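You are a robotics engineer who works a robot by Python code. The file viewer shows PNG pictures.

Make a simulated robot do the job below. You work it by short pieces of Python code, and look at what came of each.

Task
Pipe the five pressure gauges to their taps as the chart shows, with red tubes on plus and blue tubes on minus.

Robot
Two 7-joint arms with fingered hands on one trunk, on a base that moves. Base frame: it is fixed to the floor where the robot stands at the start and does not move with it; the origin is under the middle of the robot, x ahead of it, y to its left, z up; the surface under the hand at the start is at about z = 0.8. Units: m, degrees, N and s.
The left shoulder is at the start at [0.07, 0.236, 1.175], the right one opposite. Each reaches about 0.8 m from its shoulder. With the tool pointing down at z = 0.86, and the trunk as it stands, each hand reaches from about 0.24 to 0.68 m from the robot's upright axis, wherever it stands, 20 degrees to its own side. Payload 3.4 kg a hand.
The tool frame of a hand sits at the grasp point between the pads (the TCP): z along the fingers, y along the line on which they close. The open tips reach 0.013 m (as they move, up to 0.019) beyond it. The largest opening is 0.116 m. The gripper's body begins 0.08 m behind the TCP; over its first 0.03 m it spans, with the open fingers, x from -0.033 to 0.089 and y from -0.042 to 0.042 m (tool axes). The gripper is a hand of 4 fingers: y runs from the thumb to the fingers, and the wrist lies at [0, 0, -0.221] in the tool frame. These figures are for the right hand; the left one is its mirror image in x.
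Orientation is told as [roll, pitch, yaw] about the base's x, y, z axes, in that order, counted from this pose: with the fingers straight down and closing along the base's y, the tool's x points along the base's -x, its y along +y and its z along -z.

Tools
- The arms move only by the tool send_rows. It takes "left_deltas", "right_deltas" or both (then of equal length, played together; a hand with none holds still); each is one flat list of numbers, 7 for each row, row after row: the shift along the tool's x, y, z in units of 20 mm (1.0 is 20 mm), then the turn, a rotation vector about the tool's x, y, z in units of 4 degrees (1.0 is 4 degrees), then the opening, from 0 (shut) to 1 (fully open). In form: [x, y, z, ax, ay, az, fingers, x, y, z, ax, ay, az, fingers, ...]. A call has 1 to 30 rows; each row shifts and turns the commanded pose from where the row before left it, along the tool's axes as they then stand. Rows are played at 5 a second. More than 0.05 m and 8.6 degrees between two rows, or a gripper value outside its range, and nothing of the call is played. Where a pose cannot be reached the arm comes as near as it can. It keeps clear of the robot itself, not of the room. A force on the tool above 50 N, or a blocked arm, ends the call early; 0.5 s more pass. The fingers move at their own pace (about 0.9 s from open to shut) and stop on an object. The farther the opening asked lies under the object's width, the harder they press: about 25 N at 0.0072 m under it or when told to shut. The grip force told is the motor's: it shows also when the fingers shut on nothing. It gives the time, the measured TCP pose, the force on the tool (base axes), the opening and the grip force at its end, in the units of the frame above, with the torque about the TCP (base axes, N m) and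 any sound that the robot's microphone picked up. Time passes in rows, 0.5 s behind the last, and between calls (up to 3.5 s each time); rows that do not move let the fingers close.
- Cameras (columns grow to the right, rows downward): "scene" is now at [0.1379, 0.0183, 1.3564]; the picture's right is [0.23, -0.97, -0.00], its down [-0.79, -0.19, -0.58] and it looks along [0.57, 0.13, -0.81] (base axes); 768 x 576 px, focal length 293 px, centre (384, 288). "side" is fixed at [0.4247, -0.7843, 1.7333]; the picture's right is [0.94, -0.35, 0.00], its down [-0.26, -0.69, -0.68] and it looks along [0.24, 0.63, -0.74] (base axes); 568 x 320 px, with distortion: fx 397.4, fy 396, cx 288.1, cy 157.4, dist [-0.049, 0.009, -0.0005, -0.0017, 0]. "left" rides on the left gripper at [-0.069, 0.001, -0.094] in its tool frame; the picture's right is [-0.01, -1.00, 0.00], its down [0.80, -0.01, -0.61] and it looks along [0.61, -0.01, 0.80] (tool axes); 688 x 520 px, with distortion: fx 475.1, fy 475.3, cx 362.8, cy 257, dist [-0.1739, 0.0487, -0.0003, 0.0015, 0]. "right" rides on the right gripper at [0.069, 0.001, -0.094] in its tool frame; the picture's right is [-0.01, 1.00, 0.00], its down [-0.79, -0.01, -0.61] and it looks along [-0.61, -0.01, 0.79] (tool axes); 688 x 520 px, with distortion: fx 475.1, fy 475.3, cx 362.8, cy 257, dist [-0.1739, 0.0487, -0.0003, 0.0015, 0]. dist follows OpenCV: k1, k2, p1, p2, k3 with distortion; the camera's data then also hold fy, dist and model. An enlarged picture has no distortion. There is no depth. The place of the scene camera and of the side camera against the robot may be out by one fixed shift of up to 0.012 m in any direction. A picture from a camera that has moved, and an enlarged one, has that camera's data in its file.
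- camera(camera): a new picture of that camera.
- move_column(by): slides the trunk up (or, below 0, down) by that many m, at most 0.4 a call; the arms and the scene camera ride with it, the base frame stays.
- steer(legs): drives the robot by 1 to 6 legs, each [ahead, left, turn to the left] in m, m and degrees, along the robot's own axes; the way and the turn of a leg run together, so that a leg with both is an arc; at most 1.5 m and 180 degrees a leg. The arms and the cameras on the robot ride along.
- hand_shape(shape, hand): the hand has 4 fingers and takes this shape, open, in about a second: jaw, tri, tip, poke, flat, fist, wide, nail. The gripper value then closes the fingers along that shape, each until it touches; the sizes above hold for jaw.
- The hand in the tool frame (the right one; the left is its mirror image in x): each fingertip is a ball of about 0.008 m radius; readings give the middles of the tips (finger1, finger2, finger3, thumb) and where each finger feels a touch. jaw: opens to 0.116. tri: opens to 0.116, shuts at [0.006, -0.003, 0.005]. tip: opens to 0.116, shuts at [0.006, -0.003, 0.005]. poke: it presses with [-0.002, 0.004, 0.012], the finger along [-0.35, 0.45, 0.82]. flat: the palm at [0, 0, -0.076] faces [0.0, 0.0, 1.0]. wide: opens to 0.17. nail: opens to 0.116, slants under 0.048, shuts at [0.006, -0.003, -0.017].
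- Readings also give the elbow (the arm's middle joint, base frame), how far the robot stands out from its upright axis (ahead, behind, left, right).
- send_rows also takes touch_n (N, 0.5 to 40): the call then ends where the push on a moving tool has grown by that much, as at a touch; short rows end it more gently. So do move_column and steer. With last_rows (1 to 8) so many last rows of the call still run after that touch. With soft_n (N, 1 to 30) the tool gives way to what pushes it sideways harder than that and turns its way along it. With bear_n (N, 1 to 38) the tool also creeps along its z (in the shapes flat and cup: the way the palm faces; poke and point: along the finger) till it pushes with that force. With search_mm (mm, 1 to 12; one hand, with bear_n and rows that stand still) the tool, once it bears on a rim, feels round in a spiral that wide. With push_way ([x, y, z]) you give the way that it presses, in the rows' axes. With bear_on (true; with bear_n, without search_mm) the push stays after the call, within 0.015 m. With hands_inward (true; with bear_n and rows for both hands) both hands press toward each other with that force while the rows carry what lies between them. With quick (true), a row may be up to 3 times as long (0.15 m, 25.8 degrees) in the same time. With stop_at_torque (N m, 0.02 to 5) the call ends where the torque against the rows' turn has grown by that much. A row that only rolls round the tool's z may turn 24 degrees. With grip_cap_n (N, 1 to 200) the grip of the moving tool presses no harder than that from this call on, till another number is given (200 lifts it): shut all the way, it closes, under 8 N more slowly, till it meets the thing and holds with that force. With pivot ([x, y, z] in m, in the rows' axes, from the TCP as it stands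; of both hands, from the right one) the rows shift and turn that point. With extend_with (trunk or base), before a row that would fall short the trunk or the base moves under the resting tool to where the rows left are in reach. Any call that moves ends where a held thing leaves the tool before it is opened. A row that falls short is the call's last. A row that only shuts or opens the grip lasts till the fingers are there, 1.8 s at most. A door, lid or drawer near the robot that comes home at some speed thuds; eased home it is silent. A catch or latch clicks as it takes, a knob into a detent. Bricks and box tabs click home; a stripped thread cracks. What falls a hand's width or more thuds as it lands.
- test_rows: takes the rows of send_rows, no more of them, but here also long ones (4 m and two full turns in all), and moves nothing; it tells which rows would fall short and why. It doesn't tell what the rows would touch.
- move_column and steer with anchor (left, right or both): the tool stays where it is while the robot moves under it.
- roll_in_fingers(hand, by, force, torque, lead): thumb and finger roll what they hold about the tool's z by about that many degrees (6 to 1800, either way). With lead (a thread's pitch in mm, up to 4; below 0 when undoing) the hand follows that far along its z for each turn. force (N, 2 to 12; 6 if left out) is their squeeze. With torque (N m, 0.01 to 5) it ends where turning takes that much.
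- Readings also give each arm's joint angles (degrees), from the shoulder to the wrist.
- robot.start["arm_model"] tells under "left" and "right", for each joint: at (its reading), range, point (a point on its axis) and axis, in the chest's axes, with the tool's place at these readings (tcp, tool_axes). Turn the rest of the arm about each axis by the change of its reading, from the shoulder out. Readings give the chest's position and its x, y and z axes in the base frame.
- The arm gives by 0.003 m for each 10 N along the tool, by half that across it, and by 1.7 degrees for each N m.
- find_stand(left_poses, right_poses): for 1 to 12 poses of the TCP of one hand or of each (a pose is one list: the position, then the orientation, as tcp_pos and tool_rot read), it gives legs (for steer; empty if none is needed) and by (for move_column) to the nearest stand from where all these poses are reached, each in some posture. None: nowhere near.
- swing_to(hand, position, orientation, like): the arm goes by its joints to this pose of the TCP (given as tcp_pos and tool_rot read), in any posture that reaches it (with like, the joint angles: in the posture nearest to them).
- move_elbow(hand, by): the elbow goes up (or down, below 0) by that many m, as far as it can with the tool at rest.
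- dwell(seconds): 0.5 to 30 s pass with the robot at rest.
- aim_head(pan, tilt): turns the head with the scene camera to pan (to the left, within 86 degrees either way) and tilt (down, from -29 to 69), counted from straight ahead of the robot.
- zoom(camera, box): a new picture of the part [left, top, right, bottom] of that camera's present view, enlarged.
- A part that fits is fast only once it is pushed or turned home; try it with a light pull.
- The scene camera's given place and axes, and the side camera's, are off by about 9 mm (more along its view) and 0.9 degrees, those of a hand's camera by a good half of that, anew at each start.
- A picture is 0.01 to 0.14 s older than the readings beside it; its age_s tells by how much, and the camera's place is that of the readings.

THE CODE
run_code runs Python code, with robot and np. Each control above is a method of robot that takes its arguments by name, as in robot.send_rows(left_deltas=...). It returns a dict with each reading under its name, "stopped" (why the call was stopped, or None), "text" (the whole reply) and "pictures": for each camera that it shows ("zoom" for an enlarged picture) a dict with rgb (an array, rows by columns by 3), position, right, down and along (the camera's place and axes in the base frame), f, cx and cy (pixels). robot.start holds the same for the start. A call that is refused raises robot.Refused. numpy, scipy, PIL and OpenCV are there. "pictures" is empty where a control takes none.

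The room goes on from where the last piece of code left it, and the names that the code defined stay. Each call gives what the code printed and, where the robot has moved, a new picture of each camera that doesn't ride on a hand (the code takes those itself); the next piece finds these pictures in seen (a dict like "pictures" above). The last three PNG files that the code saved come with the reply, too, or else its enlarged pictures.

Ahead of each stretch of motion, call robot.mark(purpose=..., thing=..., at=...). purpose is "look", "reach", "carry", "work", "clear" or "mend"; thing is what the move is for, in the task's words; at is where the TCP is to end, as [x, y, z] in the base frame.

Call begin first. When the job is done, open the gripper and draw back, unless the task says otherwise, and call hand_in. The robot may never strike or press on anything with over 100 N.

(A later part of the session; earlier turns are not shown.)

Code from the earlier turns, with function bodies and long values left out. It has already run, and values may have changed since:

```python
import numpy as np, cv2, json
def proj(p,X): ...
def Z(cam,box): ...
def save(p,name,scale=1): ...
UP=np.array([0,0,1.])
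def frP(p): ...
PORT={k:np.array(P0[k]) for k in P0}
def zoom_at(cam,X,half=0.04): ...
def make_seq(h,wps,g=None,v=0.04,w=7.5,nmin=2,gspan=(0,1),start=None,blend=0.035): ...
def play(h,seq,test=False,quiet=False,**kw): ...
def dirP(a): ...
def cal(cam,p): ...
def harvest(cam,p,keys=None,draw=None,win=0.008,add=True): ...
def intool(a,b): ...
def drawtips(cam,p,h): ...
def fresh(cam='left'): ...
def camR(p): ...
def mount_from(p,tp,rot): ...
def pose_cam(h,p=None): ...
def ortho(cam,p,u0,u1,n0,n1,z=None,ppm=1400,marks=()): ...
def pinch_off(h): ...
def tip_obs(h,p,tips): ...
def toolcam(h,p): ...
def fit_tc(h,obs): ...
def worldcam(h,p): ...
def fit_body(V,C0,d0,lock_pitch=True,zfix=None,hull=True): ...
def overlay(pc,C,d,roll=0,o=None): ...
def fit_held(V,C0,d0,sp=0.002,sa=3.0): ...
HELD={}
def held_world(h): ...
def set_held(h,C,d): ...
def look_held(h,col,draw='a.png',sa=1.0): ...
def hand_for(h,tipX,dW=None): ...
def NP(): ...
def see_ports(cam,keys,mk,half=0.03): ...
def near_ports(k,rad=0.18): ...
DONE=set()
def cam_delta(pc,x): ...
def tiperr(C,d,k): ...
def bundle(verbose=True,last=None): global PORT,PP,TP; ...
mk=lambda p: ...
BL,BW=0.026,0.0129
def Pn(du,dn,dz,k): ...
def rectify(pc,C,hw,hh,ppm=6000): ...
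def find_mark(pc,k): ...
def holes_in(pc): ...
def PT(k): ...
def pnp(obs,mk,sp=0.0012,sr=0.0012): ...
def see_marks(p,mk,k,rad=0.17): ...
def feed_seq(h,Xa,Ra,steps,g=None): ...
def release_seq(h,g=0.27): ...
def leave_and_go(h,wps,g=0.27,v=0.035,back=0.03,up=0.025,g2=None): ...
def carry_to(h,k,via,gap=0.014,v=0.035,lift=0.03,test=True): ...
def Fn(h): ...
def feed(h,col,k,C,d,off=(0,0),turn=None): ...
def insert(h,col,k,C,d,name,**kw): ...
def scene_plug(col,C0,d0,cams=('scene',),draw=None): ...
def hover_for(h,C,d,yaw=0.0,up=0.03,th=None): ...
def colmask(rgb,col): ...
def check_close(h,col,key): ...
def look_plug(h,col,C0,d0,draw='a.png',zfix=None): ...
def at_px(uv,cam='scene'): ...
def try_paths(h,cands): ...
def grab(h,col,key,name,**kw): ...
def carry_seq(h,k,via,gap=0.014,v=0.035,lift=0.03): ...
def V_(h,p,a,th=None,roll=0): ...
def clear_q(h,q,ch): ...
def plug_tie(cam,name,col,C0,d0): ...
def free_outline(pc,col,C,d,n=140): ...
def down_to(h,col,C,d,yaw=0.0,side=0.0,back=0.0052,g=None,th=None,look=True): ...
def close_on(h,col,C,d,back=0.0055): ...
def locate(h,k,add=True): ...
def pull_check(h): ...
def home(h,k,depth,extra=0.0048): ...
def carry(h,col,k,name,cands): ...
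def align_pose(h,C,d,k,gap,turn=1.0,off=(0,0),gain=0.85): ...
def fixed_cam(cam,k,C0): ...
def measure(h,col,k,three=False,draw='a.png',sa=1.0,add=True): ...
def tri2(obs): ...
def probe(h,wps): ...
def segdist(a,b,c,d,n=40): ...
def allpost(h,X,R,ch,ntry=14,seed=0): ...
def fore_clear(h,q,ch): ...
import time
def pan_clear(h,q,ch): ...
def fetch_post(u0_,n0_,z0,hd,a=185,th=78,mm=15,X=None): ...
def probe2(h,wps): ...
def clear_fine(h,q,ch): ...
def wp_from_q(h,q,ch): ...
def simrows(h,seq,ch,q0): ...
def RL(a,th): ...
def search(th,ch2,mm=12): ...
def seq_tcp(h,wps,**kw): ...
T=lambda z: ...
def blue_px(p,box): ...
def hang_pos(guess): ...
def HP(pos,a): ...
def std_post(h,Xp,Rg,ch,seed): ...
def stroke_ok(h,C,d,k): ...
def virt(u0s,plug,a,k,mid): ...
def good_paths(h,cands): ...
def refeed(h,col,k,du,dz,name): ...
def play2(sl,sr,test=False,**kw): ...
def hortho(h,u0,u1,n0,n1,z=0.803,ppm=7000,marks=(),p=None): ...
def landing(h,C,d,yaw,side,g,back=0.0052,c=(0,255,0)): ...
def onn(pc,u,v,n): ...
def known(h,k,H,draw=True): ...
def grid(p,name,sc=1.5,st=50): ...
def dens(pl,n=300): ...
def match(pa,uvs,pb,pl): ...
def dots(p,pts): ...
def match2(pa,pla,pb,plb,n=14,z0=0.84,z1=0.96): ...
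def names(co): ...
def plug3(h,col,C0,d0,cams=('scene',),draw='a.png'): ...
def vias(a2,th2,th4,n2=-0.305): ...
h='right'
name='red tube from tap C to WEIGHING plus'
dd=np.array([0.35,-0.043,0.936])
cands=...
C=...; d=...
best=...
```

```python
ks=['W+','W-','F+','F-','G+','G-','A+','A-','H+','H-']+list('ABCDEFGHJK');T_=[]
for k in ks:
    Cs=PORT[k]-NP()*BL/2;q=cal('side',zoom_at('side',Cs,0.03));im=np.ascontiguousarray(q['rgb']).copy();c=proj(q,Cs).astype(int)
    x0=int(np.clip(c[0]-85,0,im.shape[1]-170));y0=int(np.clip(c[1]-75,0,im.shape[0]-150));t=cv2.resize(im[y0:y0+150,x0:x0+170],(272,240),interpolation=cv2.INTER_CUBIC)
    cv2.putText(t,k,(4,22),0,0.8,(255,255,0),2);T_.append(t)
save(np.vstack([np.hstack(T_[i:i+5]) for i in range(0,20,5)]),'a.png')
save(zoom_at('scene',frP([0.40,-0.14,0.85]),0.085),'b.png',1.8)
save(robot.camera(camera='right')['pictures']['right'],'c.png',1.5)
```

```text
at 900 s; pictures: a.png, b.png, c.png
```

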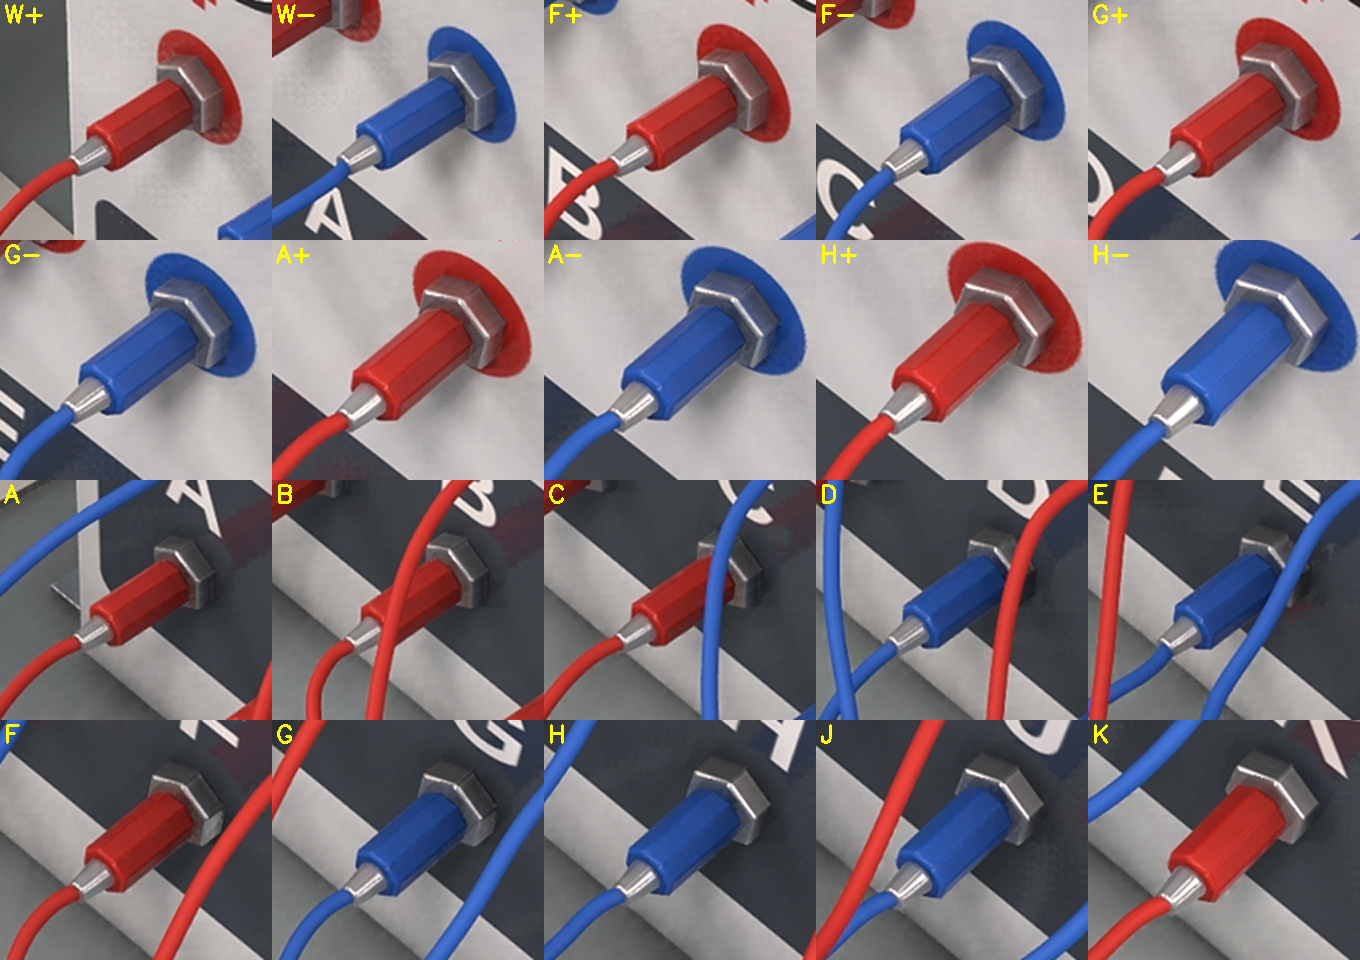

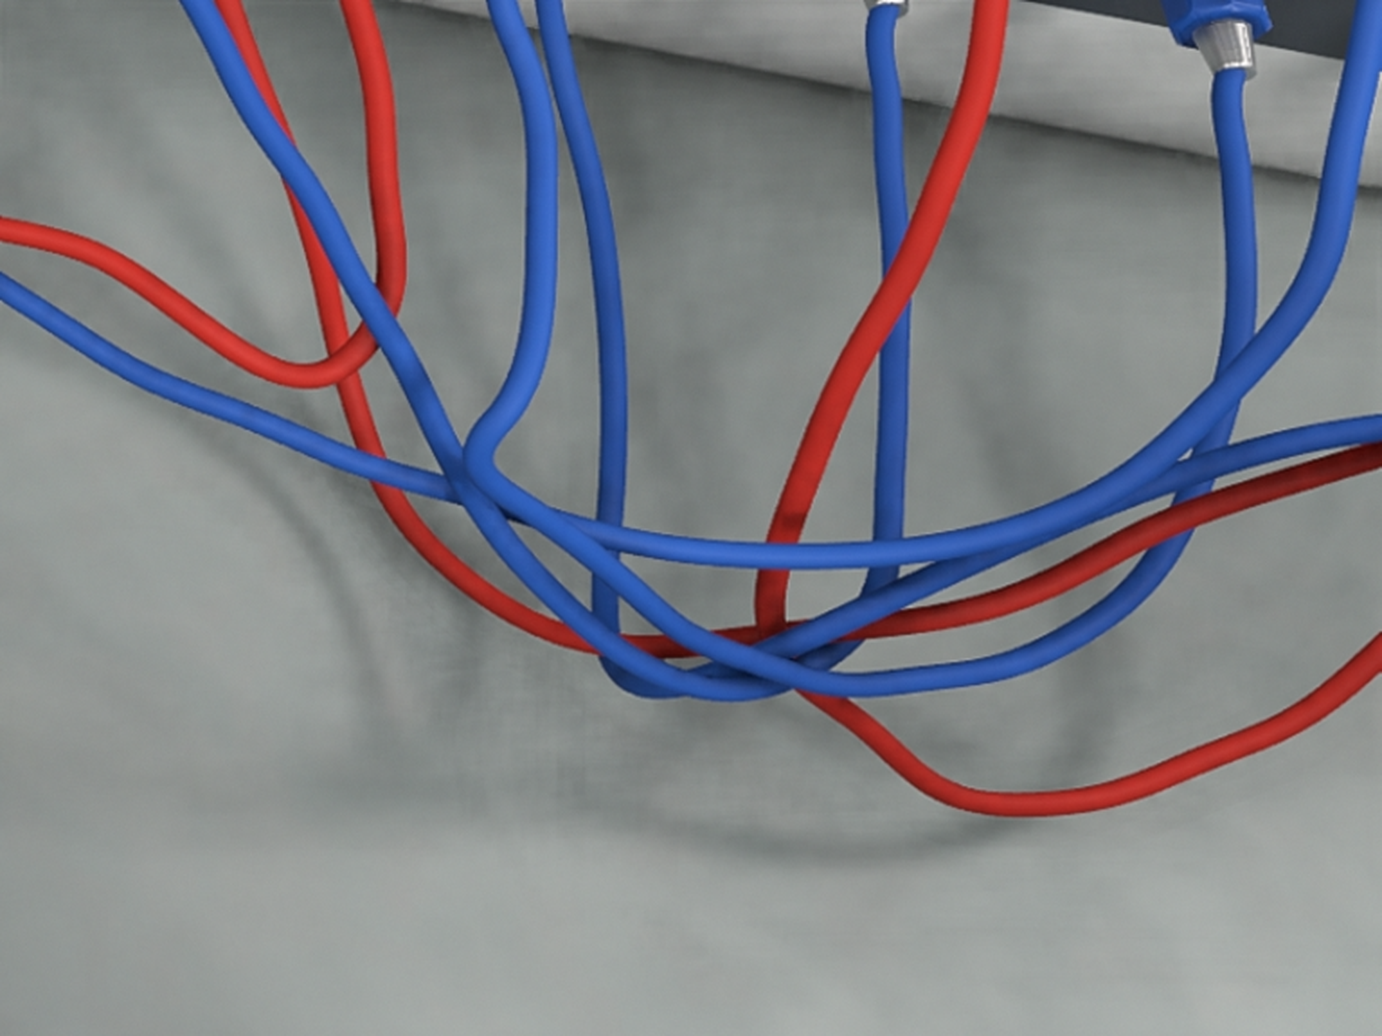

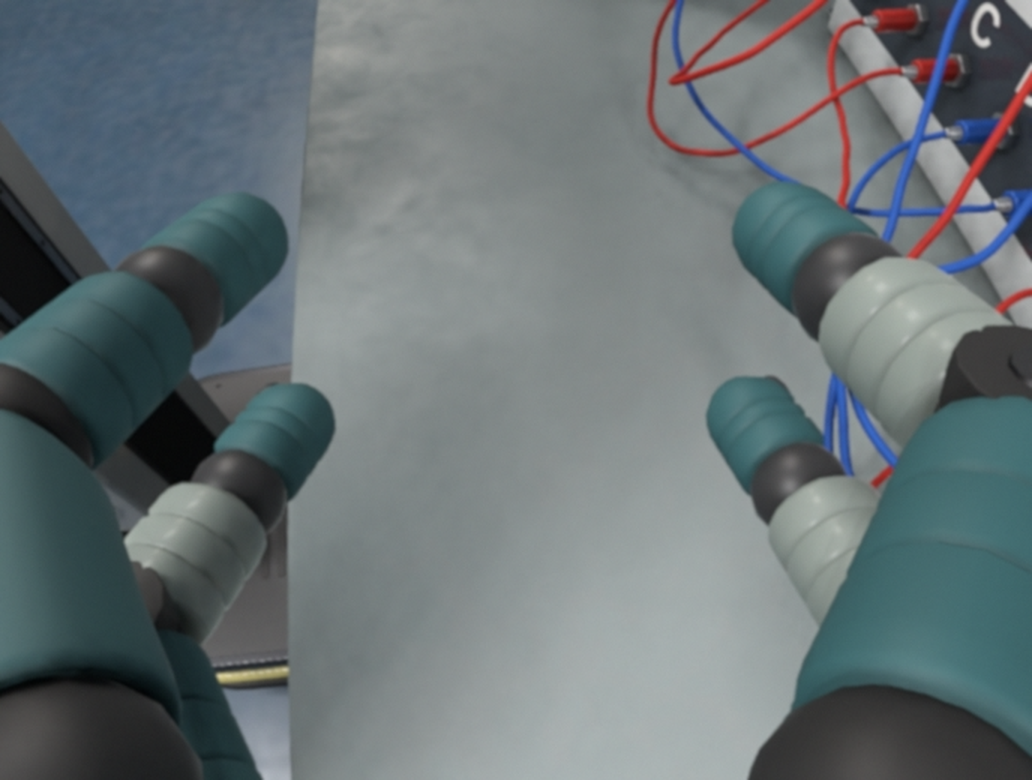

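Request:
hand_in()

```text
Handed in.
```

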